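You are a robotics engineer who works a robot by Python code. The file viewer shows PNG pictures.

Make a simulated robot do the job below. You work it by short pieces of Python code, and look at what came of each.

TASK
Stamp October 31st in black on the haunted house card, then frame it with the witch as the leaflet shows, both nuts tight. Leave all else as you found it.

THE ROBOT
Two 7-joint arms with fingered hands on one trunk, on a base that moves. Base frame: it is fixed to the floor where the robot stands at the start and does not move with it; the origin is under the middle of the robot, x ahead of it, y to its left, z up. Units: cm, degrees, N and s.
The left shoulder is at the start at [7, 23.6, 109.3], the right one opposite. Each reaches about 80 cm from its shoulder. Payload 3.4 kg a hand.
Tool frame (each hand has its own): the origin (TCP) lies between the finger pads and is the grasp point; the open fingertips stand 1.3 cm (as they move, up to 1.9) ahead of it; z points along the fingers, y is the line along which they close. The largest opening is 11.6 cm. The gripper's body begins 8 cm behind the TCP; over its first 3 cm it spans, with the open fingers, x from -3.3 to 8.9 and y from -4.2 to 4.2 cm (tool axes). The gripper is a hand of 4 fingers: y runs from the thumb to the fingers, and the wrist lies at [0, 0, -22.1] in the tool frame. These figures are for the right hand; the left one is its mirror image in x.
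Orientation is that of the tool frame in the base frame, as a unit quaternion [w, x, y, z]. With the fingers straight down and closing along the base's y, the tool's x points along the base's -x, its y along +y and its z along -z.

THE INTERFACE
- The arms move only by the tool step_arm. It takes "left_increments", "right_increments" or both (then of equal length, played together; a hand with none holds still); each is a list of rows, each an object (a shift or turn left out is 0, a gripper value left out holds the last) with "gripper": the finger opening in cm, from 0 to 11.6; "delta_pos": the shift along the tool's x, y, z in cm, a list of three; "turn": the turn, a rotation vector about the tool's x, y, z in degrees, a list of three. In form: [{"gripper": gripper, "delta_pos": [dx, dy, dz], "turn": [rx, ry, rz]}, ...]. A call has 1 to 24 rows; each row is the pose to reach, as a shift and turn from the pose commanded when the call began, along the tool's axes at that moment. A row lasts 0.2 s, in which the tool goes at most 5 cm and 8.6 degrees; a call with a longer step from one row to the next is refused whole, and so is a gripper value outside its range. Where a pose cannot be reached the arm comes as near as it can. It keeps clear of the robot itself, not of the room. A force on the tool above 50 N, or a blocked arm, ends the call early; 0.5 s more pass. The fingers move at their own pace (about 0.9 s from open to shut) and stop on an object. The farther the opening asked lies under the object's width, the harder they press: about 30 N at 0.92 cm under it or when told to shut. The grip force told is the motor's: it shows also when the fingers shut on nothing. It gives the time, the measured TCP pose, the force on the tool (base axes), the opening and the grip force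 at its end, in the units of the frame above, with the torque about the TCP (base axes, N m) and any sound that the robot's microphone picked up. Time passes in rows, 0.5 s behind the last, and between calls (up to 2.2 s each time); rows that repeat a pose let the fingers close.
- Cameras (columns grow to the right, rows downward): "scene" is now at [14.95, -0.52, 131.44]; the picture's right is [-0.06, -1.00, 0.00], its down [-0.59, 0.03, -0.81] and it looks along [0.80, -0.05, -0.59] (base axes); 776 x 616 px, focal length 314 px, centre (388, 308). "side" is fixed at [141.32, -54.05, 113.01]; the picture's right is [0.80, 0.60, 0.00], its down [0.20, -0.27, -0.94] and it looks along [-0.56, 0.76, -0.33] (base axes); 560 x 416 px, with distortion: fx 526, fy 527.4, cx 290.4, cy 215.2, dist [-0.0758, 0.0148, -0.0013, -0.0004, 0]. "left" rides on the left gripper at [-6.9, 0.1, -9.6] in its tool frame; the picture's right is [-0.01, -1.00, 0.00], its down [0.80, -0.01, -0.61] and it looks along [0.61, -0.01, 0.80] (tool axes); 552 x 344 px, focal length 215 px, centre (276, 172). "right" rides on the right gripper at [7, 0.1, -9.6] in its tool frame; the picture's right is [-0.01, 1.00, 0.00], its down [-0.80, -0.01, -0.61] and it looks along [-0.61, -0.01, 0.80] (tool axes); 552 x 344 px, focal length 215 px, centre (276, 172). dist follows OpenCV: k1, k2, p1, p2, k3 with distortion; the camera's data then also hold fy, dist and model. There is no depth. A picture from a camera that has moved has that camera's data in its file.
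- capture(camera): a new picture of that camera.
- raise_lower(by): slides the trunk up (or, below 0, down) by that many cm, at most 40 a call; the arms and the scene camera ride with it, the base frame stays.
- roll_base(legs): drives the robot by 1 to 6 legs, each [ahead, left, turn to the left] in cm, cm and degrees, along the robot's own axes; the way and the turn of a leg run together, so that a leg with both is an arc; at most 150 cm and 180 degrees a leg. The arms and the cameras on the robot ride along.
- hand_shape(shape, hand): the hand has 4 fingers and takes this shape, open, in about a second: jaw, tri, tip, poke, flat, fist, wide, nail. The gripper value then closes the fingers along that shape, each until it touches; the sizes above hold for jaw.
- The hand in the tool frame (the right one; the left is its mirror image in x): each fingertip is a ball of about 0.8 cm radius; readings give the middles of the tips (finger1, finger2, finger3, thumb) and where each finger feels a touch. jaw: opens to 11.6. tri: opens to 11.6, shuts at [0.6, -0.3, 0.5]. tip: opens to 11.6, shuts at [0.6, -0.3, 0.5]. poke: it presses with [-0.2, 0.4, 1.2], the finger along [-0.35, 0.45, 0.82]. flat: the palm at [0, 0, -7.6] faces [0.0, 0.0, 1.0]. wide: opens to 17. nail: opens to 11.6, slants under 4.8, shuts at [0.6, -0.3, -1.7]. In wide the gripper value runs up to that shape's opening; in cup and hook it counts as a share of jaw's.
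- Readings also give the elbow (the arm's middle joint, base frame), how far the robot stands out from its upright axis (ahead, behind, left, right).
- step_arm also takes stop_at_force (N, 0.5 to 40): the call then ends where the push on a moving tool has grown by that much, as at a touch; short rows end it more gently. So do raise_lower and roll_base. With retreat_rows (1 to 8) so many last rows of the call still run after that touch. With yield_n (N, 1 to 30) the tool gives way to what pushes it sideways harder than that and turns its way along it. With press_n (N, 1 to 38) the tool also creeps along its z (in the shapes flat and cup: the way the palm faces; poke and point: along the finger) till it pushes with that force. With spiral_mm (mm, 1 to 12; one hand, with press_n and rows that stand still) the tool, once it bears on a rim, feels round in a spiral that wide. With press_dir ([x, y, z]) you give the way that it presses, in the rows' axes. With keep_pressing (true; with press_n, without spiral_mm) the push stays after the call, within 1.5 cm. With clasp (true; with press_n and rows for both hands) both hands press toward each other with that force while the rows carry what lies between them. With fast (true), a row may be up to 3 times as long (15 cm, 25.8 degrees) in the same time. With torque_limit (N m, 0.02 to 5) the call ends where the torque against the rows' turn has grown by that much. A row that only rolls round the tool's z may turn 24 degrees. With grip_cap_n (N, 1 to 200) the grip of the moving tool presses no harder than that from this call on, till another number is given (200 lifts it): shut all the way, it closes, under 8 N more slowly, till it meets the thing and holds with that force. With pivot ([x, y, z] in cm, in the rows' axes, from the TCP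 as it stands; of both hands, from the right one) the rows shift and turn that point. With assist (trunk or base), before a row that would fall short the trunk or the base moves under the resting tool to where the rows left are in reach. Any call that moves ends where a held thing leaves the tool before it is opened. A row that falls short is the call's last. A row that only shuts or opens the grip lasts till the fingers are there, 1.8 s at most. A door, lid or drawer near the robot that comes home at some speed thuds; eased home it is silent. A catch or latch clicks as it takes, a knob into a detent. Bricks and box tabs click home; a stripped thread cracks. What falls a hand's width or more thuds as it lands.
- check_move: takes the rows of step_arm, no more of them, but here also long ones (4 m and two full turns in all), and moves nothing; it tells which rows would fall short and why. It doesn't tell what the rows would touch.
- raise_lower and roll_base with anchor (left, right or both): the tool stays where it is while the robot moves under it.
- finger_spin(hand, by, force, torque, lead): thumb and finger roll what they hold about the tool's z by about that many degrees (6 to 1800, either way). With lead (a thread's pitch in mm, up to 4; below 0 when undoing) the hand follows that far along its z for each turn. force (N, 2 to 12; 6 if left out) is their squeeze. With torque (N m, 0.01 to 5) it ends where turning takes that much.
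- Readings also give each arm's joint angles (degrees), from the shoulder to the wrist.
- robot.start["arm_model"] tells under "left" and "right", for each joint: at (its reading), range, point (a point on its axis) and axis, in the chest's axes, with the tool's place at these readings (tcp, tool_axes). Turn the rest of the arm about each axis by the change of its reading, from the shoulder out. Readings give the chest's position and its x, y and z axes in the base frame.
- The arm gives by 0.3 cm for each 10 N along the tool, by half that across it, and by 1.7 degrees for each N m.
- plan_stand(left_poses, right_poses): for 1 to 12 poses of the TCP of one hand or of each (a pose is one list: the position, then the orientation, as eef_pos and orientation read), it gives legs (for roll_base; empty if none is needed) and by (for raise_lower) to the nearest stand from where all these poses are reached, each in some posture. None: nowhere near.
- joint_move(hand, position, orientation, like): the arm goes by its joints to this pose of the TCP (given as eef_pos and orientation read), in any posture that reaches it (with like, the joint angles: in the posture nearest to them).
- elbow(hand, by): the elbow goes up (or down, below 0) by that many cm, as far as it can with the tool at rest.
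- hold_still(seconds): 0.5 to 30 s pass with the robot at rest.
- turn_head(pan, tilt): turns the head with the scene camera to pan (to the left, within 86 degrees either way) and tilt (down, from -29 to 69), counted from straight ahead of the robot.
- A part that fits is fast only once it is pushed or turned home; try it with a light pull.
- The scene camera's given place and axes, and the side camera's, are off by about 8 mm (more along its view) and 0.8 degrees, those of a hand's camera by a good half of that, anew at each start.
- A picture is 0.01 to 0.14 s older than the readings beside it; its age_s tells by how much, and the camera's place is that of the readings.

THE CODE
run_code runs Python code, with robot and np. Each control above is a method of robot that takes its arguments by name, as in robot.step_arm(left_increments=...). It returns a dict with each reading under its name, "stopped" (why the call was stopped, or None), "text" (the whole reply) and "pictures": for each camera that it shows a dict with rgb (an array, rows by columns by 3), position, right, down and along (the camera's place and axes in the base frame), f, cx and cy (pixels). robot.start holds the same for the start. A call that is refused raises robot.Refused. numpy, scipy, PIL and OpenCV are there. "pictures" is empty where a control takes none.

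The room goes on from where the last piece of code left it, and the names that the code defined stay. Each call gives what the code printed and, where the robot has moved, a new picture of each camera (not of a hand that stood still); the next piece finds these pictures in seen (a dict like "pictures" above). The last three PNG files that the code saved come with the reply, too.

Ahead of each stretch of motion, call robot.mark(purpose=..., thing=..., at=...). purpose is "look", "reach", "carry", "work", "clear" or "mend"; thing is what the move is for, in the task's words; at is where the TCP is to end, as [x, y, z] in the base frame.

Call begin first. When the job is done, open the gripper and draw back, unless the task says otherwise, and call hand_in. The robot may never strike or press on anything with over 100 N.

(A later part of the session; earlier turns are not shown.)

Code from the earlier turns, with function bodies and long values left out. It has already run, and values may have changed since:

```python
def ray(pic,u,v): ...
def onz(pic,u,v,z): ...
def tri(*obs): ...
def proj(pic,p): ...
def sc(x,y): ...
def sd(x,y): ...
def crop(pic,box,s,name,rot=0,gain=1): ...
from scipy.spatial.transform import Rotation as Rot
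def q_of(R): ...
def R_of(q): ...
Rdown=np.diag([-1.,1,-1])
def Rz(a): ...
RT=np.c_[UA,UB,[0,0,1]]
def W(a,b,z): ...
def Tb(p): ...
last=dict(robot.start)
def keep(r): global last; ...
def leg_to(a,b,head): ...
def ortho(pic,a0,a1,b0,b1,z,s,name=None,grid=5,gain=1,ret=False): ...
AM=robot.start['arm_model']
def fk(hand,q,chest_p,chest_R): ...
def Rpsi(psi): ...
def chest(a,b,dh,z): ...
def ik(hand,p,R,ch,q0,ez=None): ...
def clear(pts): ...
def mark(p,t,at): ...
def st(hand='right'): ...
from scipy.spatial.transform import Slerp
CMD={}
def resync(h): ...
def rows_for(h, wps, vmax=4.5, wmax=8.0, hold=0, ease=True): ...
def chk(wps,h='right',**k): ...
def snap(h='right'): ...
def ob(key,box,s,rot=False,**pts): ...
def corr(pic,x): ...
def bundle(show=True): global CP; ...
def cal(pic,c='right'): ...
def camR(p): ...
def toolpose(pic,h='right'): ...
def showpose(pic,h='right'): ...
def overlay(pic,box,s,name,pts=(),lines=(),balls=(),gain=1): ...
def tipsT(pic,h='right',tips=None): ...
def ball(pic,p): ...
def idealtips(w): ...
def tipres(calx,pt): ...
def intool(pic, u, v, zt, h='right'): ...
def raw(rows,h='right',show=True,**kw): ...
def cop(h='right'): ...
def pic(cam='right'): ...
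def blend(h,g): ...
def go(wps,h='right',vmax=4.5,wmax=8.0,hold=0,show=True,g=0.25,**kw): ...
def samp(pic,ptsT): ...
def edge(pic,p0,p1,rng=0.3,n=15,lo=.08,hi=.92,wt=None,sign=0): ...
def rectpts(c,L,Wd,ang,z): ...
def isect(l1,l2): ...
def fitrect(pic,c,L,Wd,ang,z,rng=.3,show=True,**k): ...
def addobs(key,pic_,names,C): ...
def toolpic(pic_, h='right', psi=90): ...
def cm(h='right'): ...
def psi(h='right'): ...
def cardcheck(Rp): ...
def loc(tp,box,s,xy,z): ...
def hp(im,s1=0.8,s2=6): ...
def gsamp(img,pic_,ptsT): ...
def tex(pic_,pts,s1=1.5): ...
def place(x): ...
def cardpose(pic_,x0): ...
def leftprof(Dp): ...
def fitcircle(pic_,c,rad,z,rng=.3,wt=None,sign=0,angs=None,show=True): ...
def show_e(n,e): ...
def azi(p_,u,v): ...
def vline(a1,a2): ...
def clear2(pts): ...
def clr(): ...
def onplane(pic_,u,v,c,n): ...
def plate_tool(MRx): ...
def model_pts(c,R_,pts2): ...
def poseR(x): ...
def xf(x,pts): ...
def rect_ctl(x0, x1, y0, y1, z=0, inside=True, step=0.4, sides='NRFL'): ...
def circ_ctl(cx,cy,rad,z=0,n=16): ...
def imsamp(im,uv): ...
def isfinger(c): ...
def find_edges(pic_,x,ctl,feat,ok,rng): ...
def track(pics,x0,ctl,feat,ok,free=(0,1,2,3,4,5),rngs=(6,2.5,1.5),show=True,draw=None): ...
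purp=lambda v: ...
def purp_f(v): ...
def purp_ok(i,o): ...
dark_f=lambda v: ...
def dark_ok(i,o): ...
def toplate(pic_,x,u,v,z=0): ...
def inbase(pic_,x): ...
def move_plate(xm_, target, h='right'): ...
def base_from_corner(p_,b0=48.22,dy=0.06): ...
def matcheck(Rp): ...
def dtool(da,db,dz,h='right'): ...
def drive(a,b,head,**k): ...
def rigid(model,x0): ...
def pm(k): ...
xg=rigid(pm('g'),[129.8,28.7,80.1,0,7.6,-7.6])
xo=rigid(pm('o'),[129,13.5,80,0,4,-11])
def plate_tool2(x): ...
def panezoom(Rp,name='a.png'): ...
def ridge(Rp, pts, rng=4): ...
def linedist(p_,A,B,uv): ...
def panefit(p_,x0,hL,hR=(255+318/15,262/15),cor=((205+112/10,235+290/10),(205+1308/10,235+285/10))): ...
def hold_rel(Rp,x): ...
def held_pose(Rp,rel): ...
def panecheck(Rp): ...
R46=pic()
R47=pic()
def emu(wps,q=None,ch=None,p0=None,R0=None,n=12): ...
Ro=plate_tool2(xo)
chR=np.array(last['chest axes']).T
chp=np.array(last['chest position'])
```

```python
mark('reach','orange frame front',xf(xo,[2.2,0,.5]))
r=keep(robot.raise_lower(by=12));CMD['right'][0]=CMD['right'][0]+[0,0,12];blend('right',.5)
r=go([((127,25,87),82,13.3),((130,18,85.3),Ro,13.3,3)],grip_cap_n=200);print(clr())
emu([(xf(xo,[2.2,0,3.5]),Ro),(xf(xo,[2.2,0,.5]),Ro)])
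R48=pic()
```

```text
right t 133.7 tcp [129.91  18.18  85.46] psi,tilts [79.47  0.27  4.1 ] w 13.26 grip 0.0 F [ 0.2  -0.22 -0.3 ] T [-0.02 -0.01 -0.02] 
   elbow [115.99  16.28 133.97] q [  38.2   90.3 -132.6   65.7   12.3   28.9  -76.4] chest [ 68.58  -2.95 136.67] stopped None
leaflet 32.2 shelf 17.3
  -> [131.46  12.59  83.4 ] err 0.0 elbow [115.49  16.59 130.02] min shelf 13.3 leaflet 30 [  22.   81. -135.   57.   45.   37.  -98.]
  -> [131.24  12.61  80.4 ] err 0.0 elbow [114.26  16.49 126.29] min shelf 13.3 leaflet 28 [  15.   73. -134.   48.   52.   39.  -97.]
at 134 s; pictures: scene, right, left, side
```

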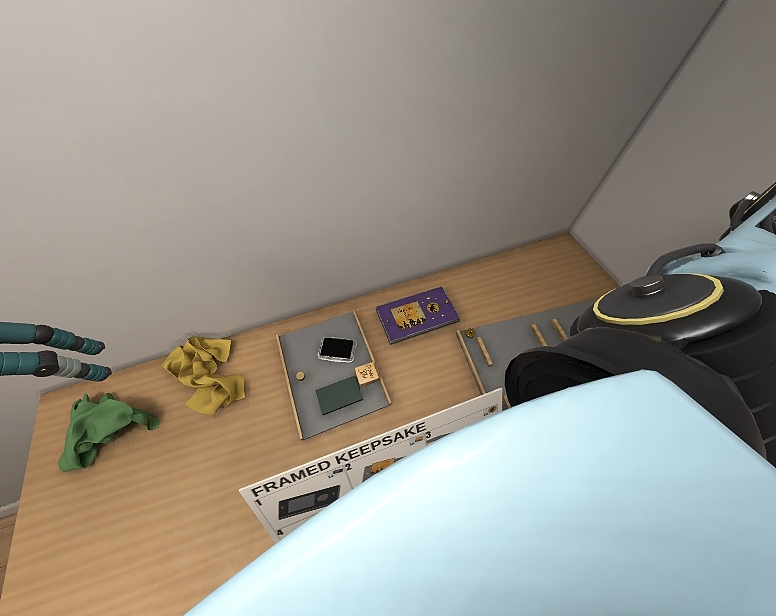

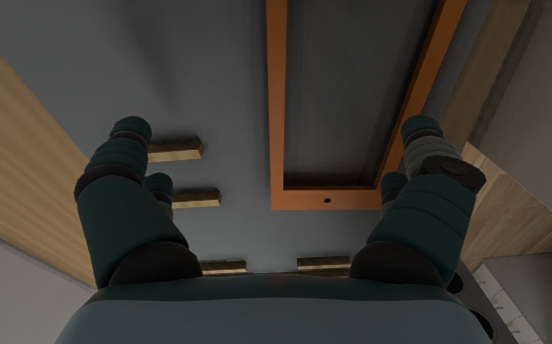

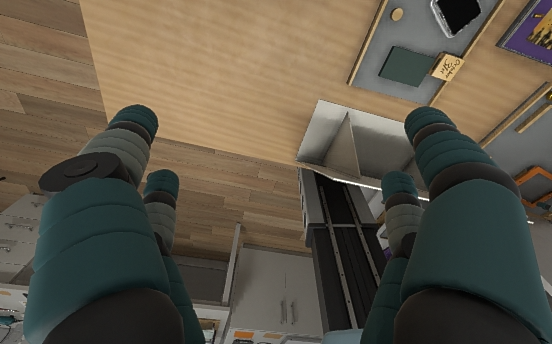

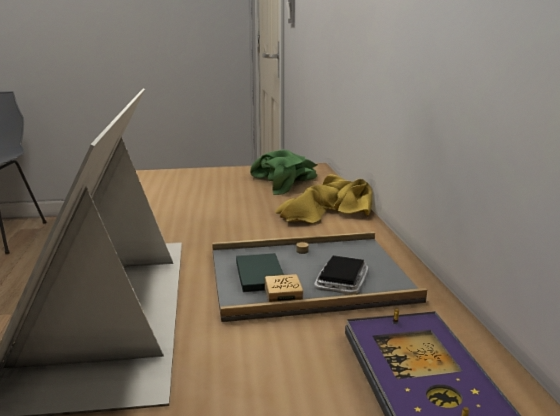

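```python
R49=pic('right'); V49=pic('scene'); S49=pic('side')
showpose(R49)
crop(R49,(0,0,552,344),2.5,'a.png')
crop(V49,(0,0,776,616),1.6,'b.png')
crop(S49,(0,0,560,416),2,'c.png')
print(cm(),CMD['right'][2],xo)
```

```text
pic pose [130.11  18.33  85.45] [79.71  0.15  4.08]
[129.98  18.05  85.34] 13.3 [129.05  13.02  80.07  -0.35   4.19 -10.77]
at 134 s; pictures: a.png, b.png, c.png
```

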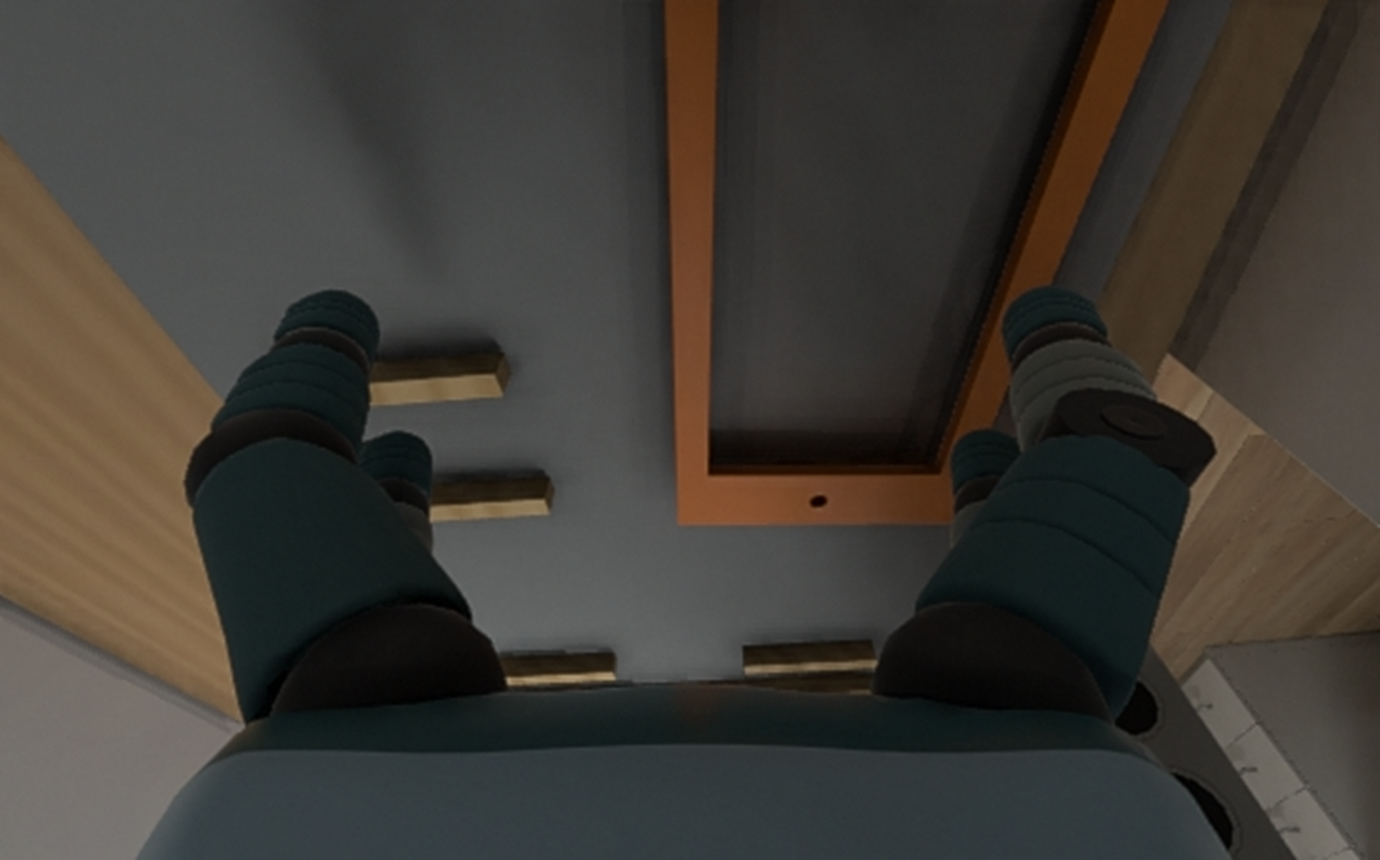

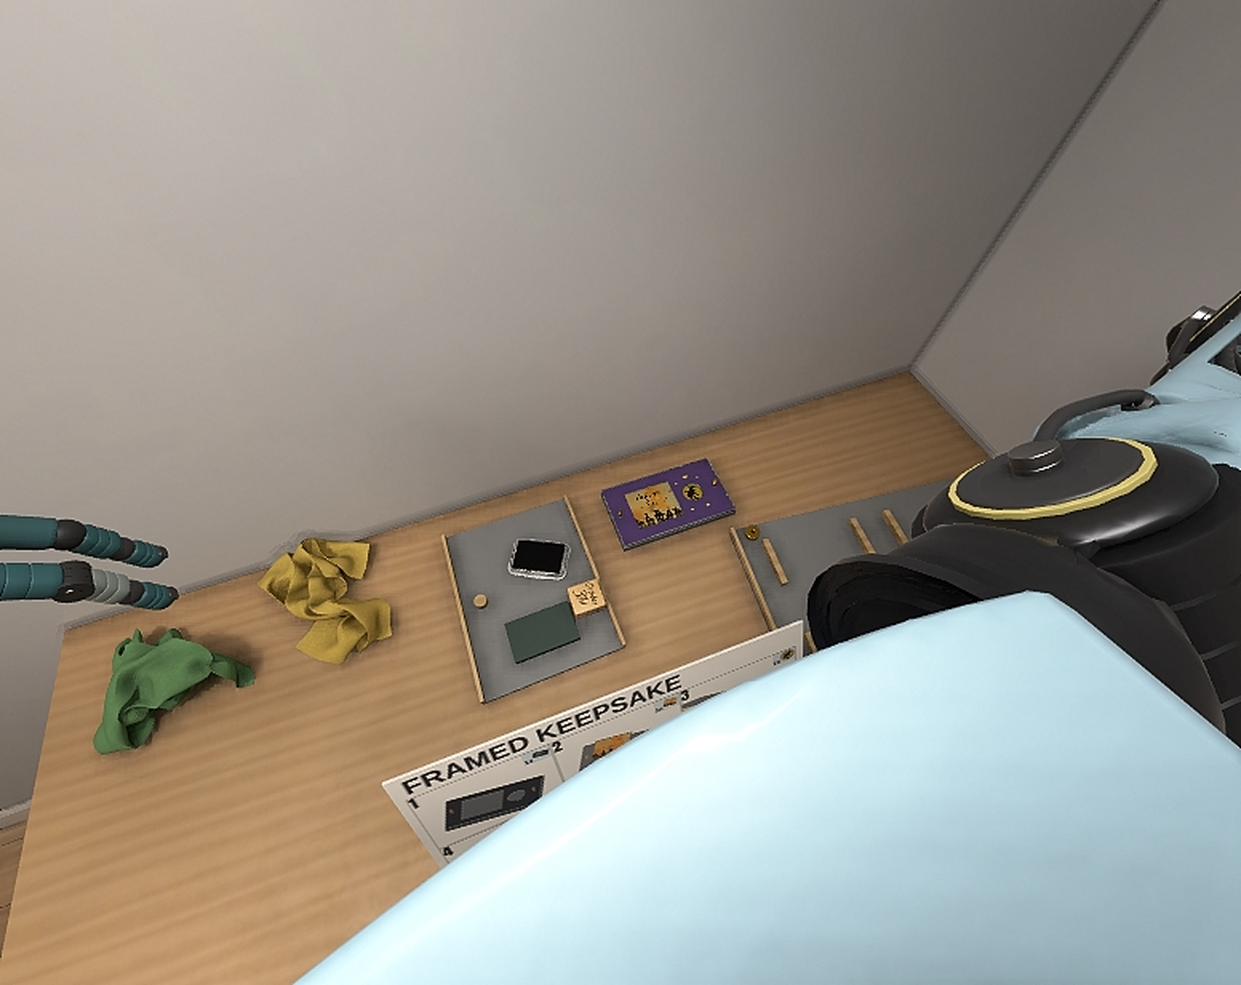

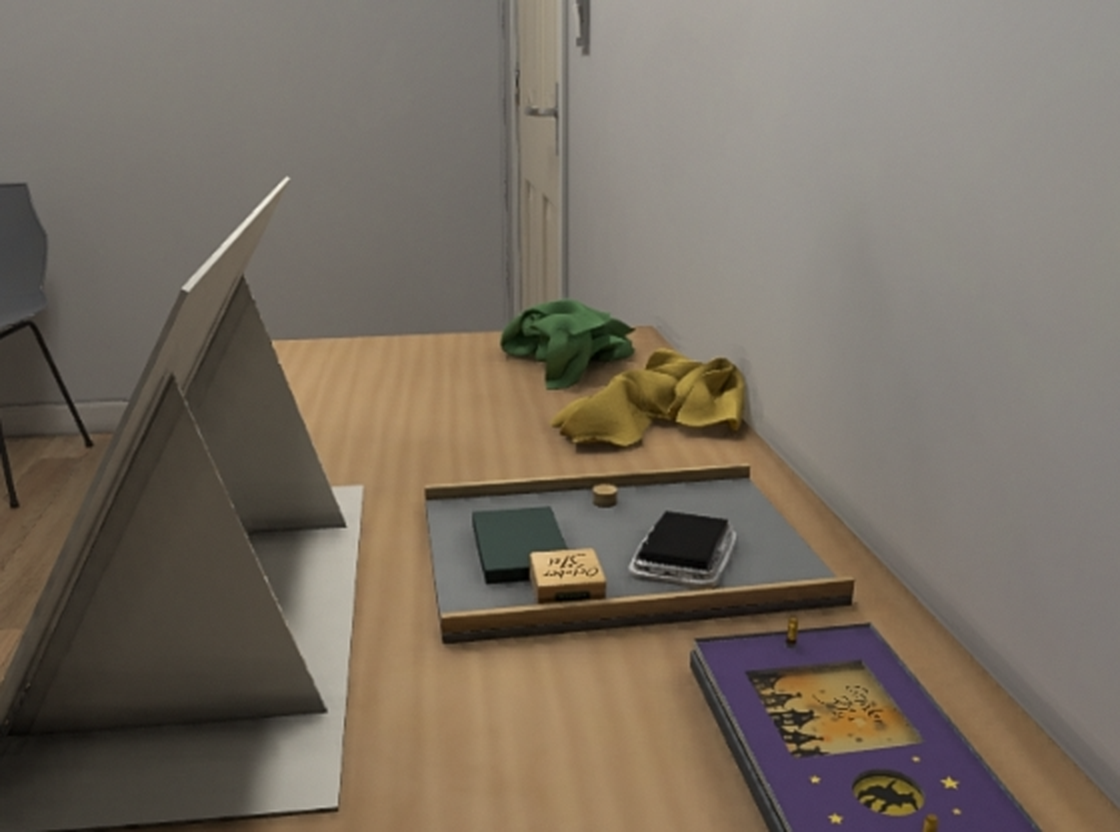

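```python
c49=cal(R49)
Ro_=poseR(xo);nrm_=Ro_[:,2]
def topl(pic_,u,v,x): 
    p=onplane(pic_,u,v,x[:3],poseR(x)[:,2]);return (p-x[:3])@poseR(x)
for nm,(u,v) in dict(outer=(679,524),innerA=(709,474),innerB=(940,474),hole=(819,501),farO=(666,0),farI=(718,0),nearI=(1099,0),nearO=(1168,0)).items():
    print(nm,topl(c49,u/2.5,v/2.5,xo).round(2))
def or_f(v): return v[...,0]-0.5*(v[...,1]+v[...,2])
def or_ok(a,b): return (or_f(a)>25)&(or_f(a)>or_f(b)+12)
crop(R49,(255,170,395,225),10,'a.png',gain=1.5)
print(np.array(last['right_wrist_force']))
print({k:v for k,v in last.items() if k.startswith('right')})
```

```text
outer [-10.13   5.85   0.  ]
innerA [-7.34  4.65  0.  ]
innerB [-7.37 -4.32 -0.  ]
hole [-8.81  0.17 -0.  ]
farO [ 7.04  5.89 -0.  ]
farI [7.04 4.71 0.  ]
nearI [ 7.01 -3.95  0.  ]
nearO [ 7.01 -5.52 -0.  ]
[ 0.  -0.3 -0.3]
{'right_eef_pos': [129.91, -54.5, 85.46], 'right_orientation': [-0.014, 0.892, -0.45, -0.033], 'right_wrist_force': [0.0, -0.3, -0.3], 'right_torque': [-0.02, 0.01, -0.02], 'right_width': 13.26, 'right_finger_force': 0.0, 'right_shape': 'wide', 'right_fingertips': [[1.86, 7.48, 0.04], [-1.93, 7.4, 0.01], [-1.9, -7.39, -0.03], [1.84, -7.38, 0.03]], 'right_joint angles': [38.2, 90.3, -132.6, 65.7, 12.3, 28.9, -76.4], 'right_elbow': [118.43, -46.4, 133.97], "right joints allow a turn about the tool's z of": [250.0, -90.0], 'right_touch': [[1.96, 5.73, 0.53], [-1.9, 5.67, 0.53], [-1.89, -5.73, 0.52], [1.95, -5.8, 0.5]], 'right_mean force': [0.22, -0.23, 0.66]}
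at 134 s; pictures: a.png
```

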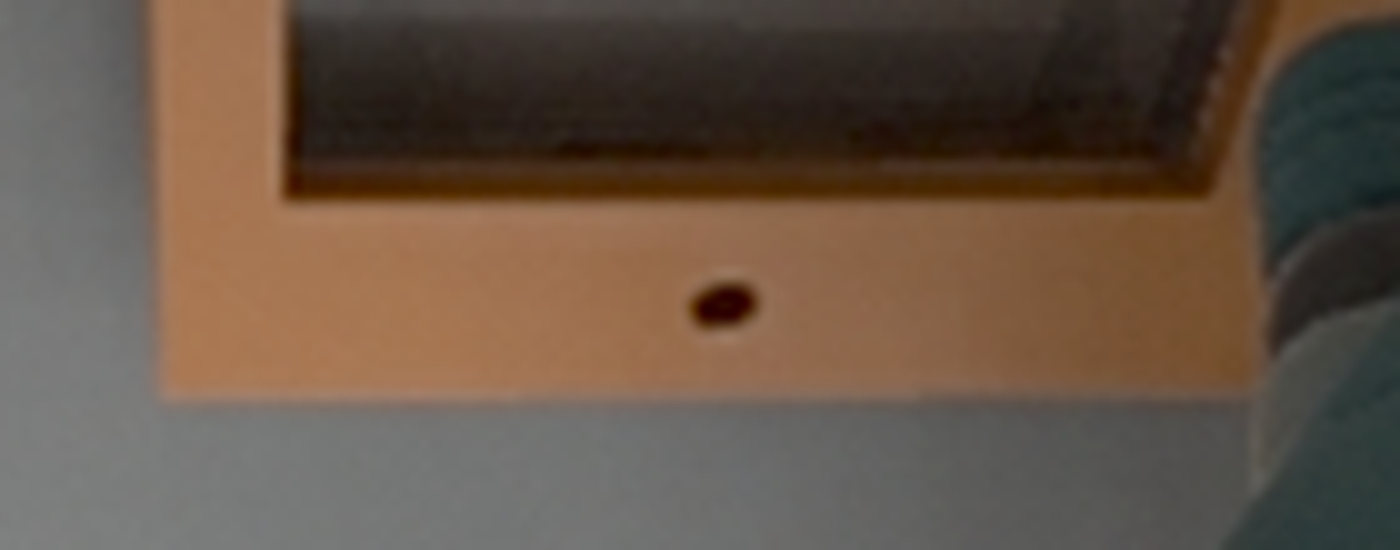

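```python
o,d=ray(c49,330,186.3);o=Tb(o);d=d@RT
ol=(o-xo[:3])@poseR(xo);dl=d@poseR(xo);print('thick',ol+dl*(-7.35-ol[0])/dl[0])
ORC=np.r_[rect_ctl(-10.22,10.22,-5.7,5.7,sides='NFL'),rect_ctl(-7.45,7.45,-4.49,4.49,inside=False,sides='NF')]
xo1=xo.copy();xo1[:3]=xf(xo,[.1,.17,0])
print(xo1)
Ro=plate_tool2(xo1)
mark('reach','orange frame front',xf(xo1,[2.2,0,.4]))
r=go([(xf(xo1,[2.2,0,3.3]),Ro,13.3),(xf(xo1,[2.2,0,2.2]),Ro,13.3,1.2)],vmax=2.2)
print(clr())
R50=pic();showpose(R50);c50=cal(R50)
overlay(c50,(0,0,552,344),2.5,'a.png',lines=[xf(xo1,[[-10.22,-5.7,0],[10.22,-5.7,0],[10.22,5.7,0],[-10.22,5.7,0],[-10.22,-5.7,0]]),xf(xo1,[[-7.45,-4.49,0],[7.45,-4.49,0],[7.45,4.49,0],[-7.45,4.49,0],[-7.45,-4.49,0]])],pts=xf(xo1,[[8.92,0,0],[-8.92,0,0]]),gain=1.4)
```

```text
thick [-7.35  0.05 -0.48]
[129.18  13.17  80.06  -0.35   4.19 -10.77]
right t 135.1 tcp [131.81  13.04  82.18] psi,tilts [79.47  0.27  4.1 ] w 13.26 grip 0.2 F [-0.57  0.02  0.4 ] T [ 0.    0.   -0.01] 
   elbow [115.06  16.3  128.29] q [   8.2   77.2 -121.    50.6   42.    37.4  -95. ] chest [ 68.52  -2.85 136.99] stopped None
leaflet 29.5 shelf 13.5
pic pose [131.65  12.83  82.21] [79.6   0.17  4.14]
at 135 s; pictures: scene, right, side, a.png
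```

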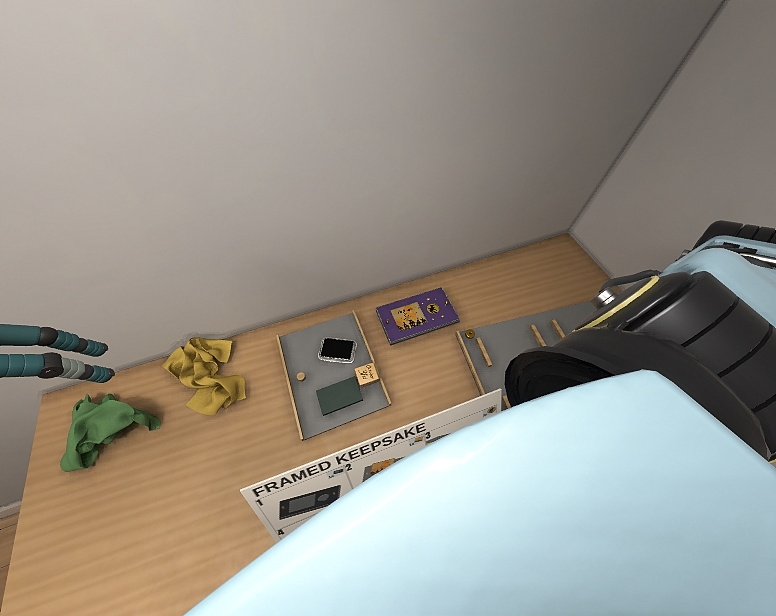

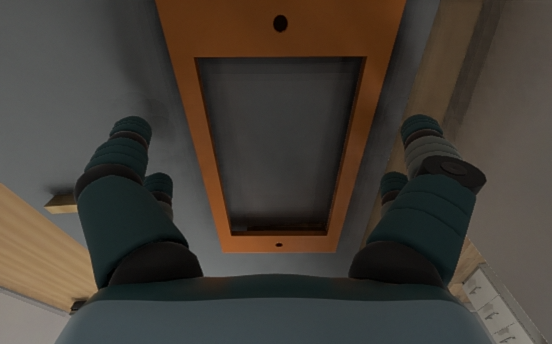

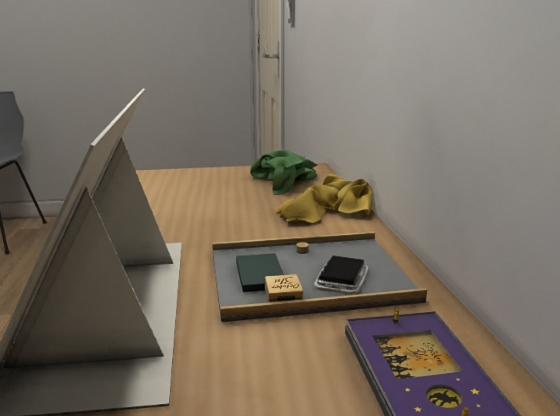

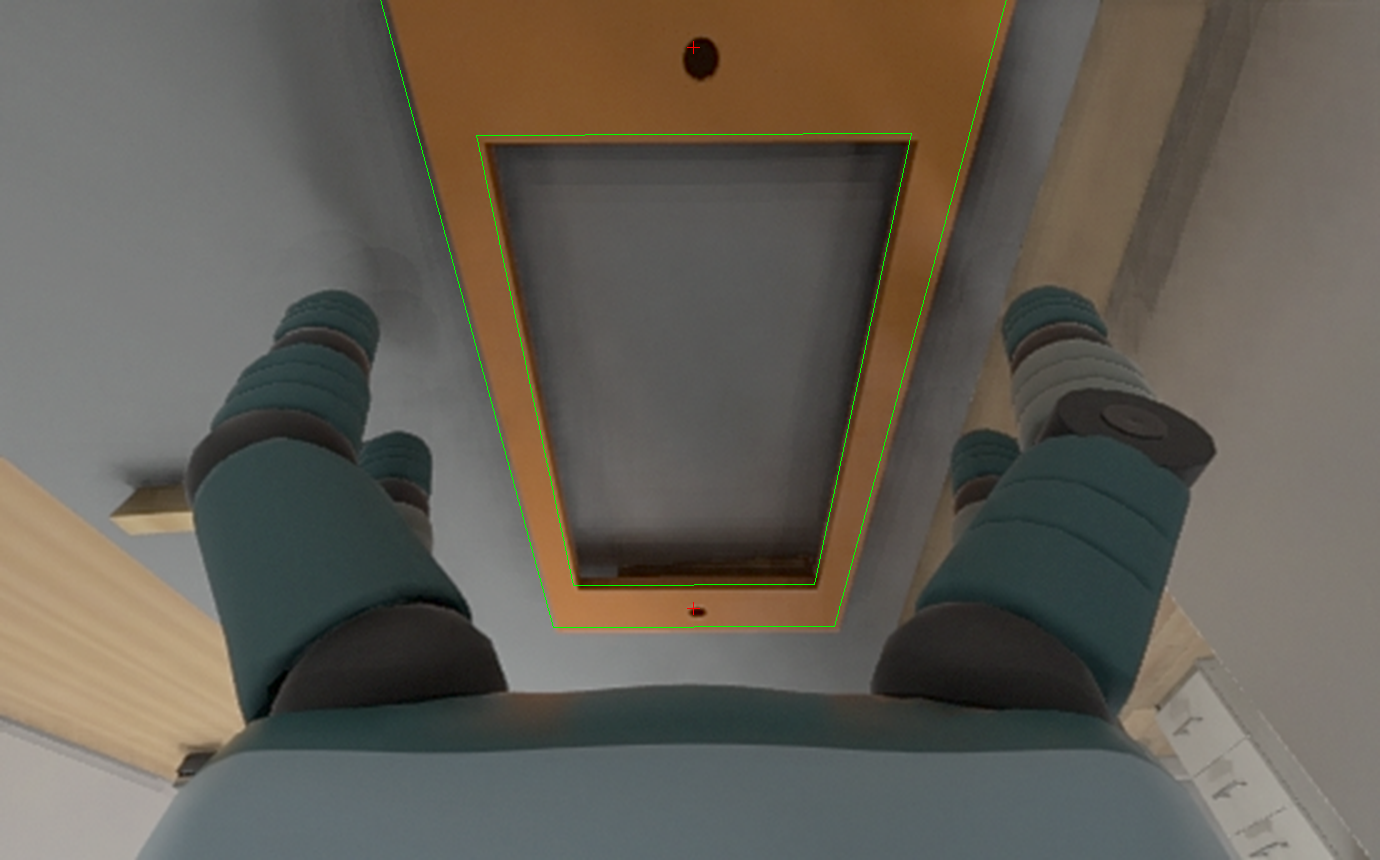

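```python
def or_f2(v): return v[...,0]*1.0-0.35*v[...,2]-0.2*v[...,1]
def or_ok2(a,b): return (or_f(a)>25)&(or_f2(a)>or_f2(b)+8)
ORC=np.r_[rect_ctl(-10.22,10.22,-5.7,5.7,sides='NFL'),rect_ctl(-7.45,7.45,-4.49,4.49,inside=False,sides='R')]
x=track([c50],xo1,ORC,or_f,or_ok,draw='a.png')
# holes
def holecen(p_,uv,r=9):
    g=p_['rgb'][...,0].astype(float);u0,v0=int(round(uv[0])),int(round(uv[1]))
    vs=slice(max(v0-r,0),v0+r+1);us=slice(u0-r,u0+r+1);sub=g[vs,us];bg=np.percentile(sub,80);lo=sub.min()
    w=np.clip((bg-sub)/(bg-lo),0,1);w[w<.25]=0;w=np.clip(w/.8,0,1)
    Vv,Uu=np.mgrid[vs,us];return np.array([(w*Uu).sum(),(w*Vv).sum()])/w.sum()+.5
hR=holecen(R50,(280,23),12);hL=holecen(R50,(279,244.5),5);print(hR,hL)
print(topl(c50,*hR,x),topl(c50,*hL,x))
for nm,(u,v) in dict(a=(485,142),b=(918,141),c=(575,589),d=(819,589)).items(): print(nm,topl(c50,u/2.5,v/2.5,x).round(2))
p_,Rt_=toolpose(R50);print('tcp in plate',(Tb(p_)-x[:3])@poseR(x), Rot.from_matrix(plate_tool2(x).T@Rt_).as_rotvec(degrees=True))
print('cmd in plate',(cm()-x[:3])@poseR(x))
```

```text
pose [129.02  13.04  80.16  -0.27   4.27 -10.77] n 147 inl 147 mad 0.01
[280.45  23.6 ] [279.16 244.99]
[ 8.87  0.01 -0.  ] [-8.92  0.    0.  ]
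a [ 7.48  4.47 -0.  ]
b [ 7.45 -4.48  0.  ]
c [-7.4   4.59 -0.  ]
d [-7.48 -4.52  0.  ]
tcp in plate [2.46 0.27 2.24] [ 0.07  0.13 -0.36]
cmd in plate [2.39 0.25 2.14]
at 135 s; pictures: a.png
```

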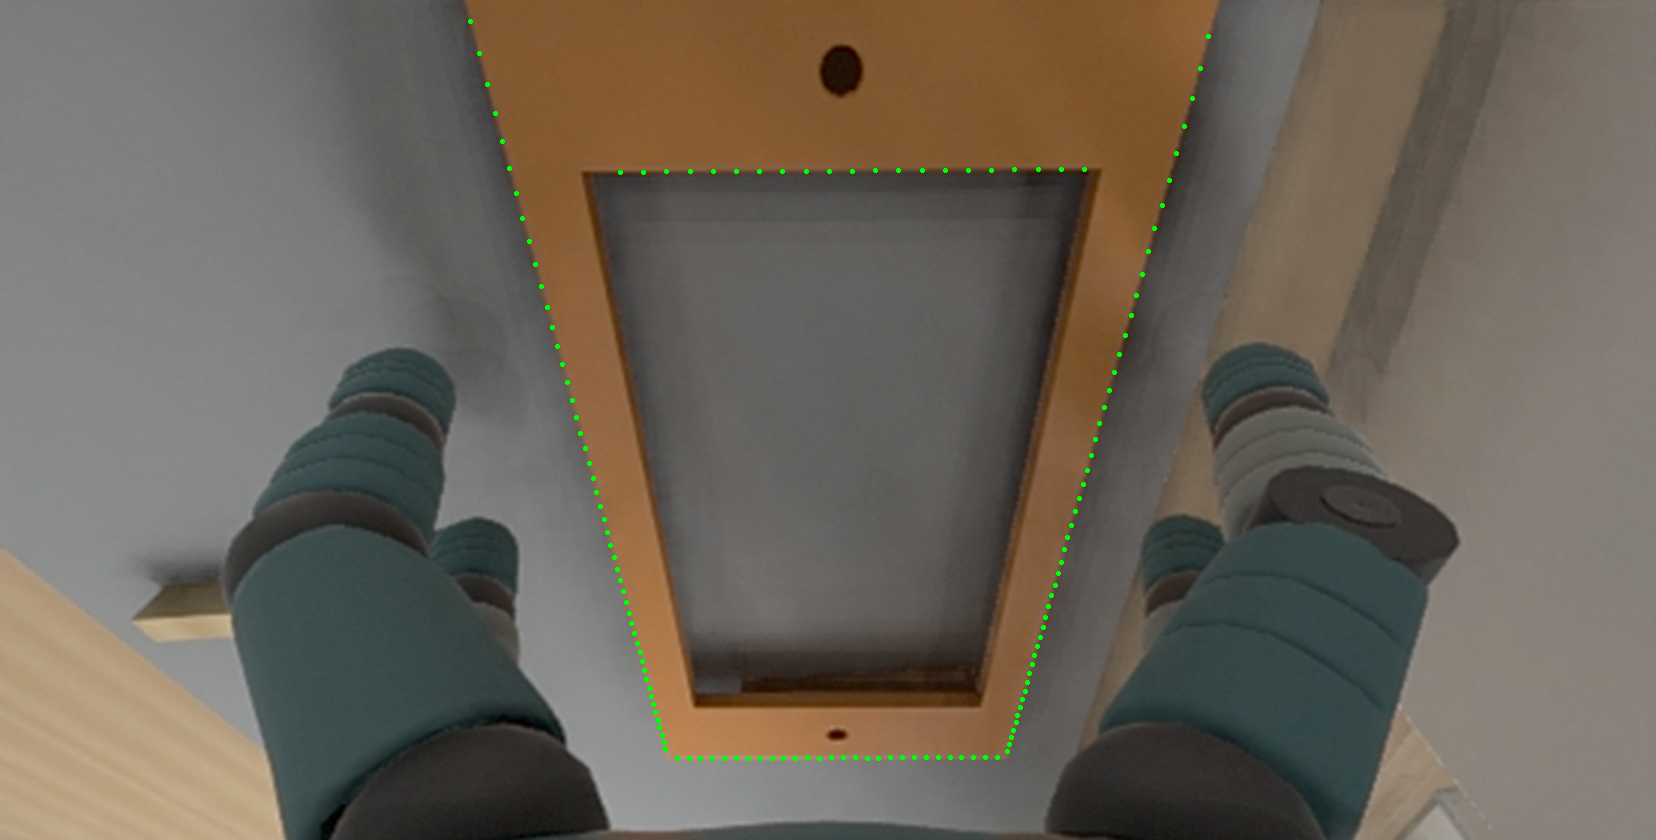

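```python
xo2=x.copy()
Ro=plate_tool2(xo2)
Rcmd=Ro@Rot.from_matrix(CMD['right'][1].T@Rt_).inv().as_matrix()
off=cm()-Tb(p_)
print(off)
tgt=xf(xo2,[2.3,0,.43])+off*.5
r=go([(tgt,Ro,12.7)],vmax=.45,stop_at_force=2.5)
print(last['right_fingertips'],r.get('right_touch'))
R51=pic();c51=cal(R51);x=track([c51],xo2,ORC,or_f,or_ok)
p_,Rt_=toolpose(R51);print('tcp in plate',(Tb(p_)-x[:3])@poseR(x), Rot.from_matrix(plate_tool2(x).T@Rt_).as_rotvec(degrees=True))
```

```text
[-0.08 -0.01 -0.09]
right t 136.6 tcp [131.49  12.67  80.4 ] psi,tilts [79.47  0.27  4.1 ] w 12.36 grip 0.0 F [-0.72 -0.26 -0.5 ] T [-0.01  0.01  0.01] 
   elbow [114.3   15.45 126.36] q [   5.2   72.5 -120.3   45.3   44.5   38.4  -94.6] chest [ 68.52  -2.87 136.99] stopped None
[[1.86, 7.14, 0.2], [-1.88, 7.07, 0.17], [-1.95, -7.15, 0.19], [1.88, -7.24, 0.21]] None
pose [129.03  13.01  80.05  -0.64   4.15 -10.7 ] n 146 inl 146 mad 0.10
tcp in plate [ 2.33 -0.12  0.42] [ 0.36  0.03 -0.37]
at 137 s; pictures: scene, right, side
```

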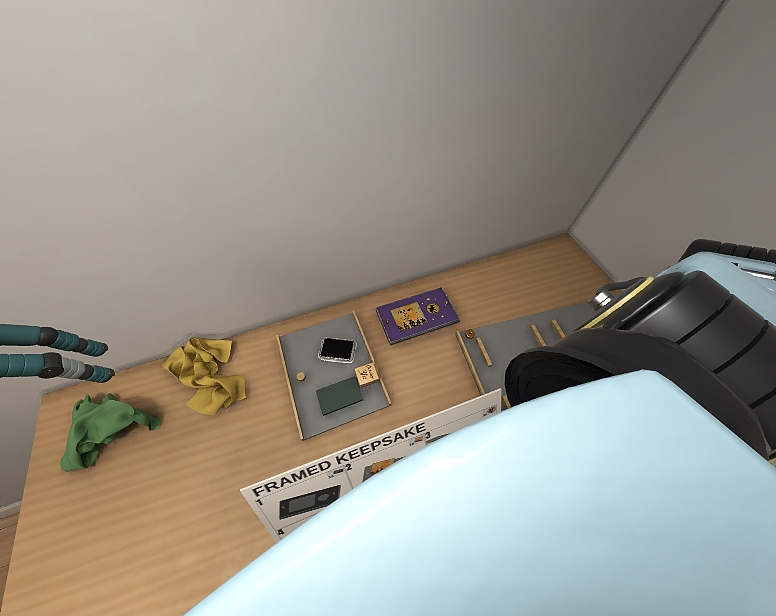

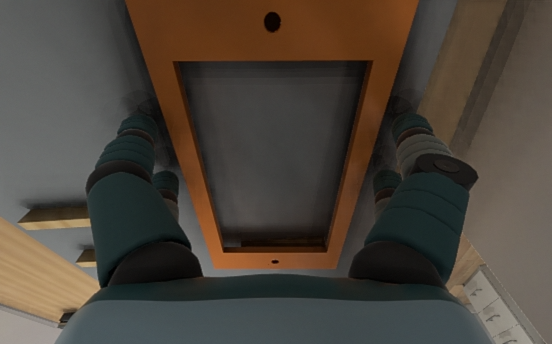

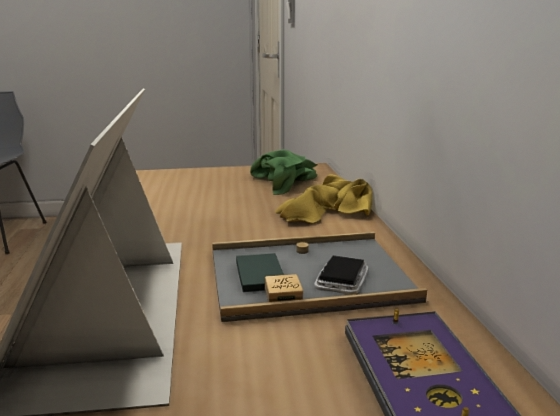

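```python
t0=cm()+poseR(x)@np.array([0,.05,-.08])
r=go([(t0,Ro,11.9,.1),(t0+[0,0,1e-3],Ro,10.0,1e-3)],hold=2,grip_cap_n=10)
print(last['right_fingertips'],r.get('right_touch'))
R52=pic();c52=cal(R52);x=track([c52],x,ORC,or_f,or_ok)
p_,Rt_=toolpose(R52);print('tcp in plate',(Tb(p_)-x[:3])@poseR(x), Rot.from_matrix(plate_tool2(x).T@Rt_).as_rotvec(degrees=True))
```

```text
right t 138.1 tcp [131.49  12.63  80.32] psi,tilts [79.47  0.27  4.1 ] w 10.86 grip 10.1 F [-0.2   0.36  3.8 ] T [0.02 0.03 0.04] 
   elbow [113.99  15.26 126.39] q [   5.1   72.3 -120.3   44.9   44.4   38.5  -94.4] chest [ 68.47  -2.87 136.99] stopped None
  extra {'right_mean force': [1.06, -0.02, 2.02], 'right_touch': [[1.89, 5.82, 0.3], [-1.87, 5.7, 0.3], [-1.87, -5.68, 0.27], [1.93, -5.48, 0.33]]}
[[1.88, 6.34, 0.39], [-1.89, 6.22, 0.53], [-1.95, -6.3, 0.44], [1.87, -6.12, 0.46]] [[1.89, 5.82, 0.3], [-1.87, 5.7, 0.3], [-1.87, -5.68, 0.27], [1.93, -5.48, 0.33]]
pose [129.11  13.11  80.12   0.13   4.47 -10.94] n 135 inl 133 mad 0.10
tcp in plate [2.3  0.05 0.41] [-0.32  0.3  -0.67]
at 138 s; pictures: scene, right, side
```

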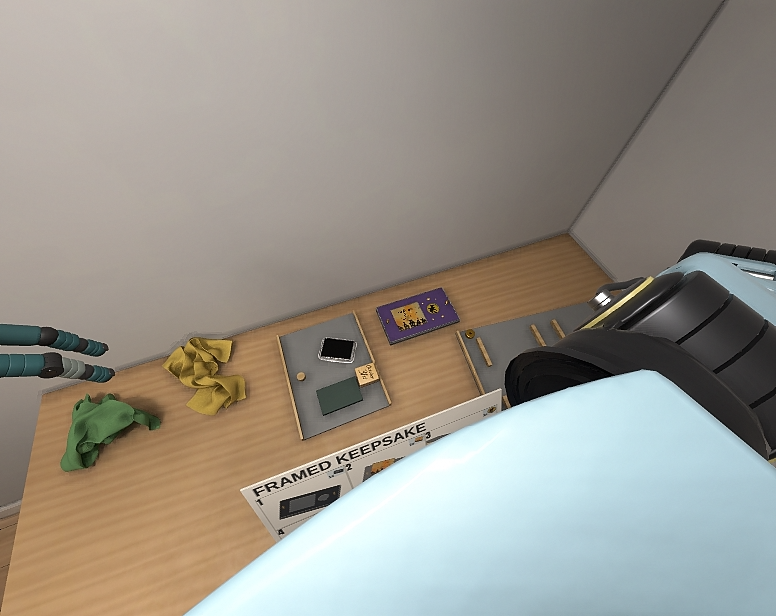

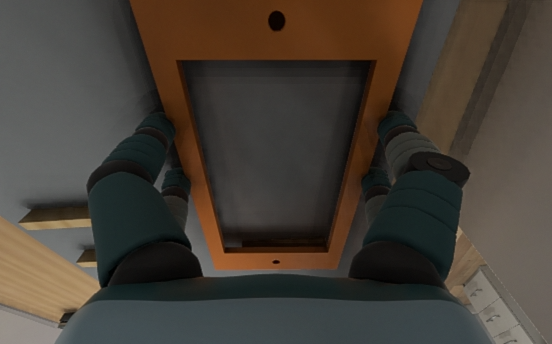

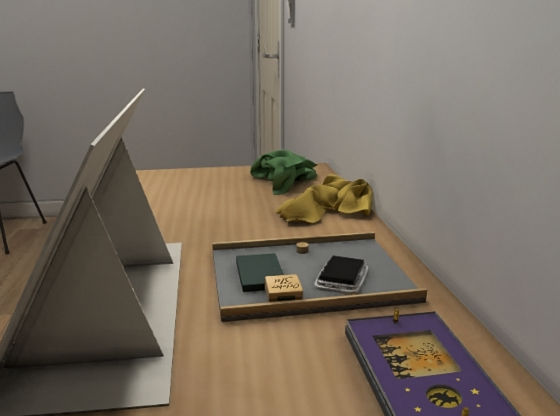

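```python
xo3=x.copy();REL=hold_rel(R52,xo3)
mark('carry','orange frame front',(96.5,48.2,80.9))
n_=poseR(xo3)[:,2];p0=cm()
r=go([(p0+n_*.8,Ro,10.0,.5),(p0+n_*3.3,Ro,10.0,1.3)])
print(last['right_fingertips'],r.get('right_touch'))
R53=pic();c53=cal(R53);x=track([c53],held_pose(R53,REL),ORC,or_f,or_ok)
p_,Rt_=toolpose(R53);print('tcp in plate',(Tb(p_)-x[:3])@poseR(x), Rot.from_matrix(plate_tool2(x).T@Rt_).as_rotvec(degrees=True))
```

```text
right t 139.5 tcp [131.49  12.5   83.64] psi,tilts [79.52  0.32  3.94] w 10.85 grip 9.7 F [ 0.21  0.06 -0.5 ] T [-0.01  0.   -0.02] 
   elbow [115.45  16.1  130.74] q [   9.1   81.9 -119.4   56.9   39.9   35.3  -96.5] chest [ 68.53  -2.87 136.99] stopped None
  extra {'right_touch': [[1.96, 5.74, 0.37], [-1.96, 5.69, 0.41], [-1.89, -5.74, 0.33], [1.94, -5.55, 0.33]]}
[[1.88, 6.34, 0.39], [-1.89, 6.22, 0.53], [-1.95, -6.3, 0.44], [1.87, -6.12, 0.46]] [[1.96, 5.74, 0.37], [-1.96, 5.69, 0.41], [-1.89, -5.74, 0.33], [1.94, -5.55, 0.33]]
pose [129.11  12.98  83.36  -0.12   3.93 -11.  ] n 130 inl 126 mad 0.09
tcp in plate [2.3  0.05 0.47] [-0.03 -0.13 -0.68]
at 139 s; pictures: scene, right, side
```

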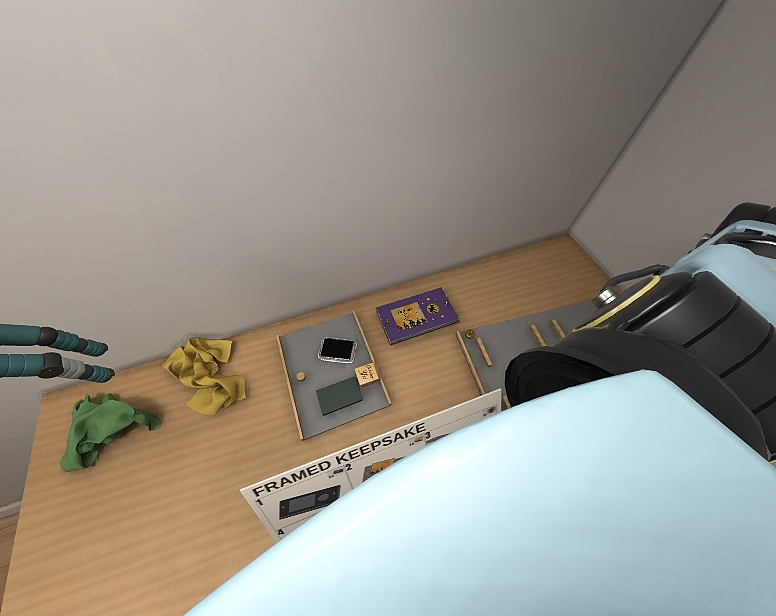

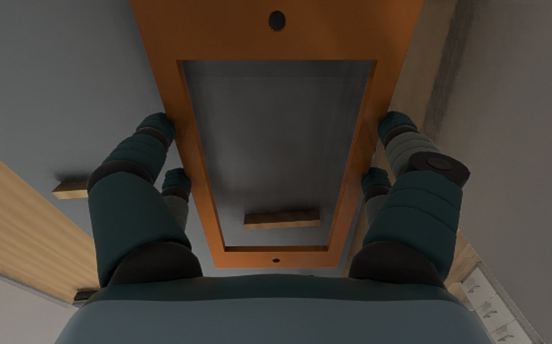

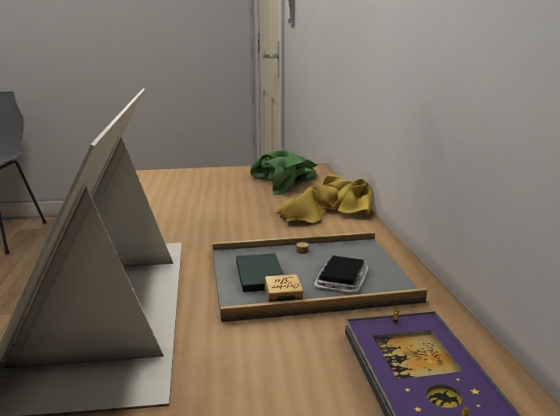

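```python
xo4=x.copy();REL=hold_rel(R53,xo4)
pT,RTt=move_plate(xo4,np.array([94.34,48.18,83.6,0,0,-.15]))
print(pT)
Rmid=Slerp([0,1],Rot.from_matrix([CMD['right'][1],RTt]))(.4).as_matrix()
Rmid2=Slerp([0,1],Rot.from_matrix([CMD['right'][1],RTt]))(.9).as_matrix()
r=go([((130,18,85),Slerp([0,1],Rot.from_matrix([CMD['right'][1],RTt]))(.15).as_matrix(),10.0,2.5),((125,26,85.3),Rmid,10.0),((100,45.8,85),Rmid2,10.0),(pT,RTt,10.0,2)],vmax=4.0)
print(r.get('right_touch'),clr())
R54=pic();c54=cal(R54);x=track([c54],held_pose(R54,REL),ORC,or_f,or_ok)
p_,Rt_=toolpose(R54);print('tcp in plate',(Tb(p_)-x[:3])@poseR(x), Rot.from_matrix(plate_tool2(x).T@Rt_).as_rotvec(degrees=True))
crop(R54,(0,0,552,344),2.5,'a.png',gain=1.4)
panezoom(R54,'b.png')
```

```text
[96.79 48.25 84.01]
right t 143.1 tcp [96.61 48.28 84.18] psi,tilts [90.29  0.14  0.68] w 10.84 grip 10.4 F [ 0.39 -0.86 -0.7 ] T [ 0.01 -0.02  0.  ] 
   elbow [107.58  27.45 125.91] q [  48.2   58.4  -88.4   73.3 -102.5   51.1   33.1] chest [ 68.51  -2.78 137.13] stopped None
  extra {'right_touch': [[1.91, 5.86, 0.47], [-1.97, 5.79, 0.46], [-1.98, -5.6, 0.46], [1.93, -5.64, 0.37]]}
[[1.91, 5.86, 0.47], [-1.97, 5.79, 0.46], [-1.98, -5.6, 0.46], [1.93, -5.64, 0.37]] leaflet 23.9 shelf 29.2
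pose [94.42 48.1  83.65 -0.09 -0.21 -0.22] n 132 inl 126 mad 0.10
tcp in plate [2.32 0.09 0.59] [-0.04 -0.78 -0.71]
at 143 s; pictures: scene, right, side, a.png, b.png
```

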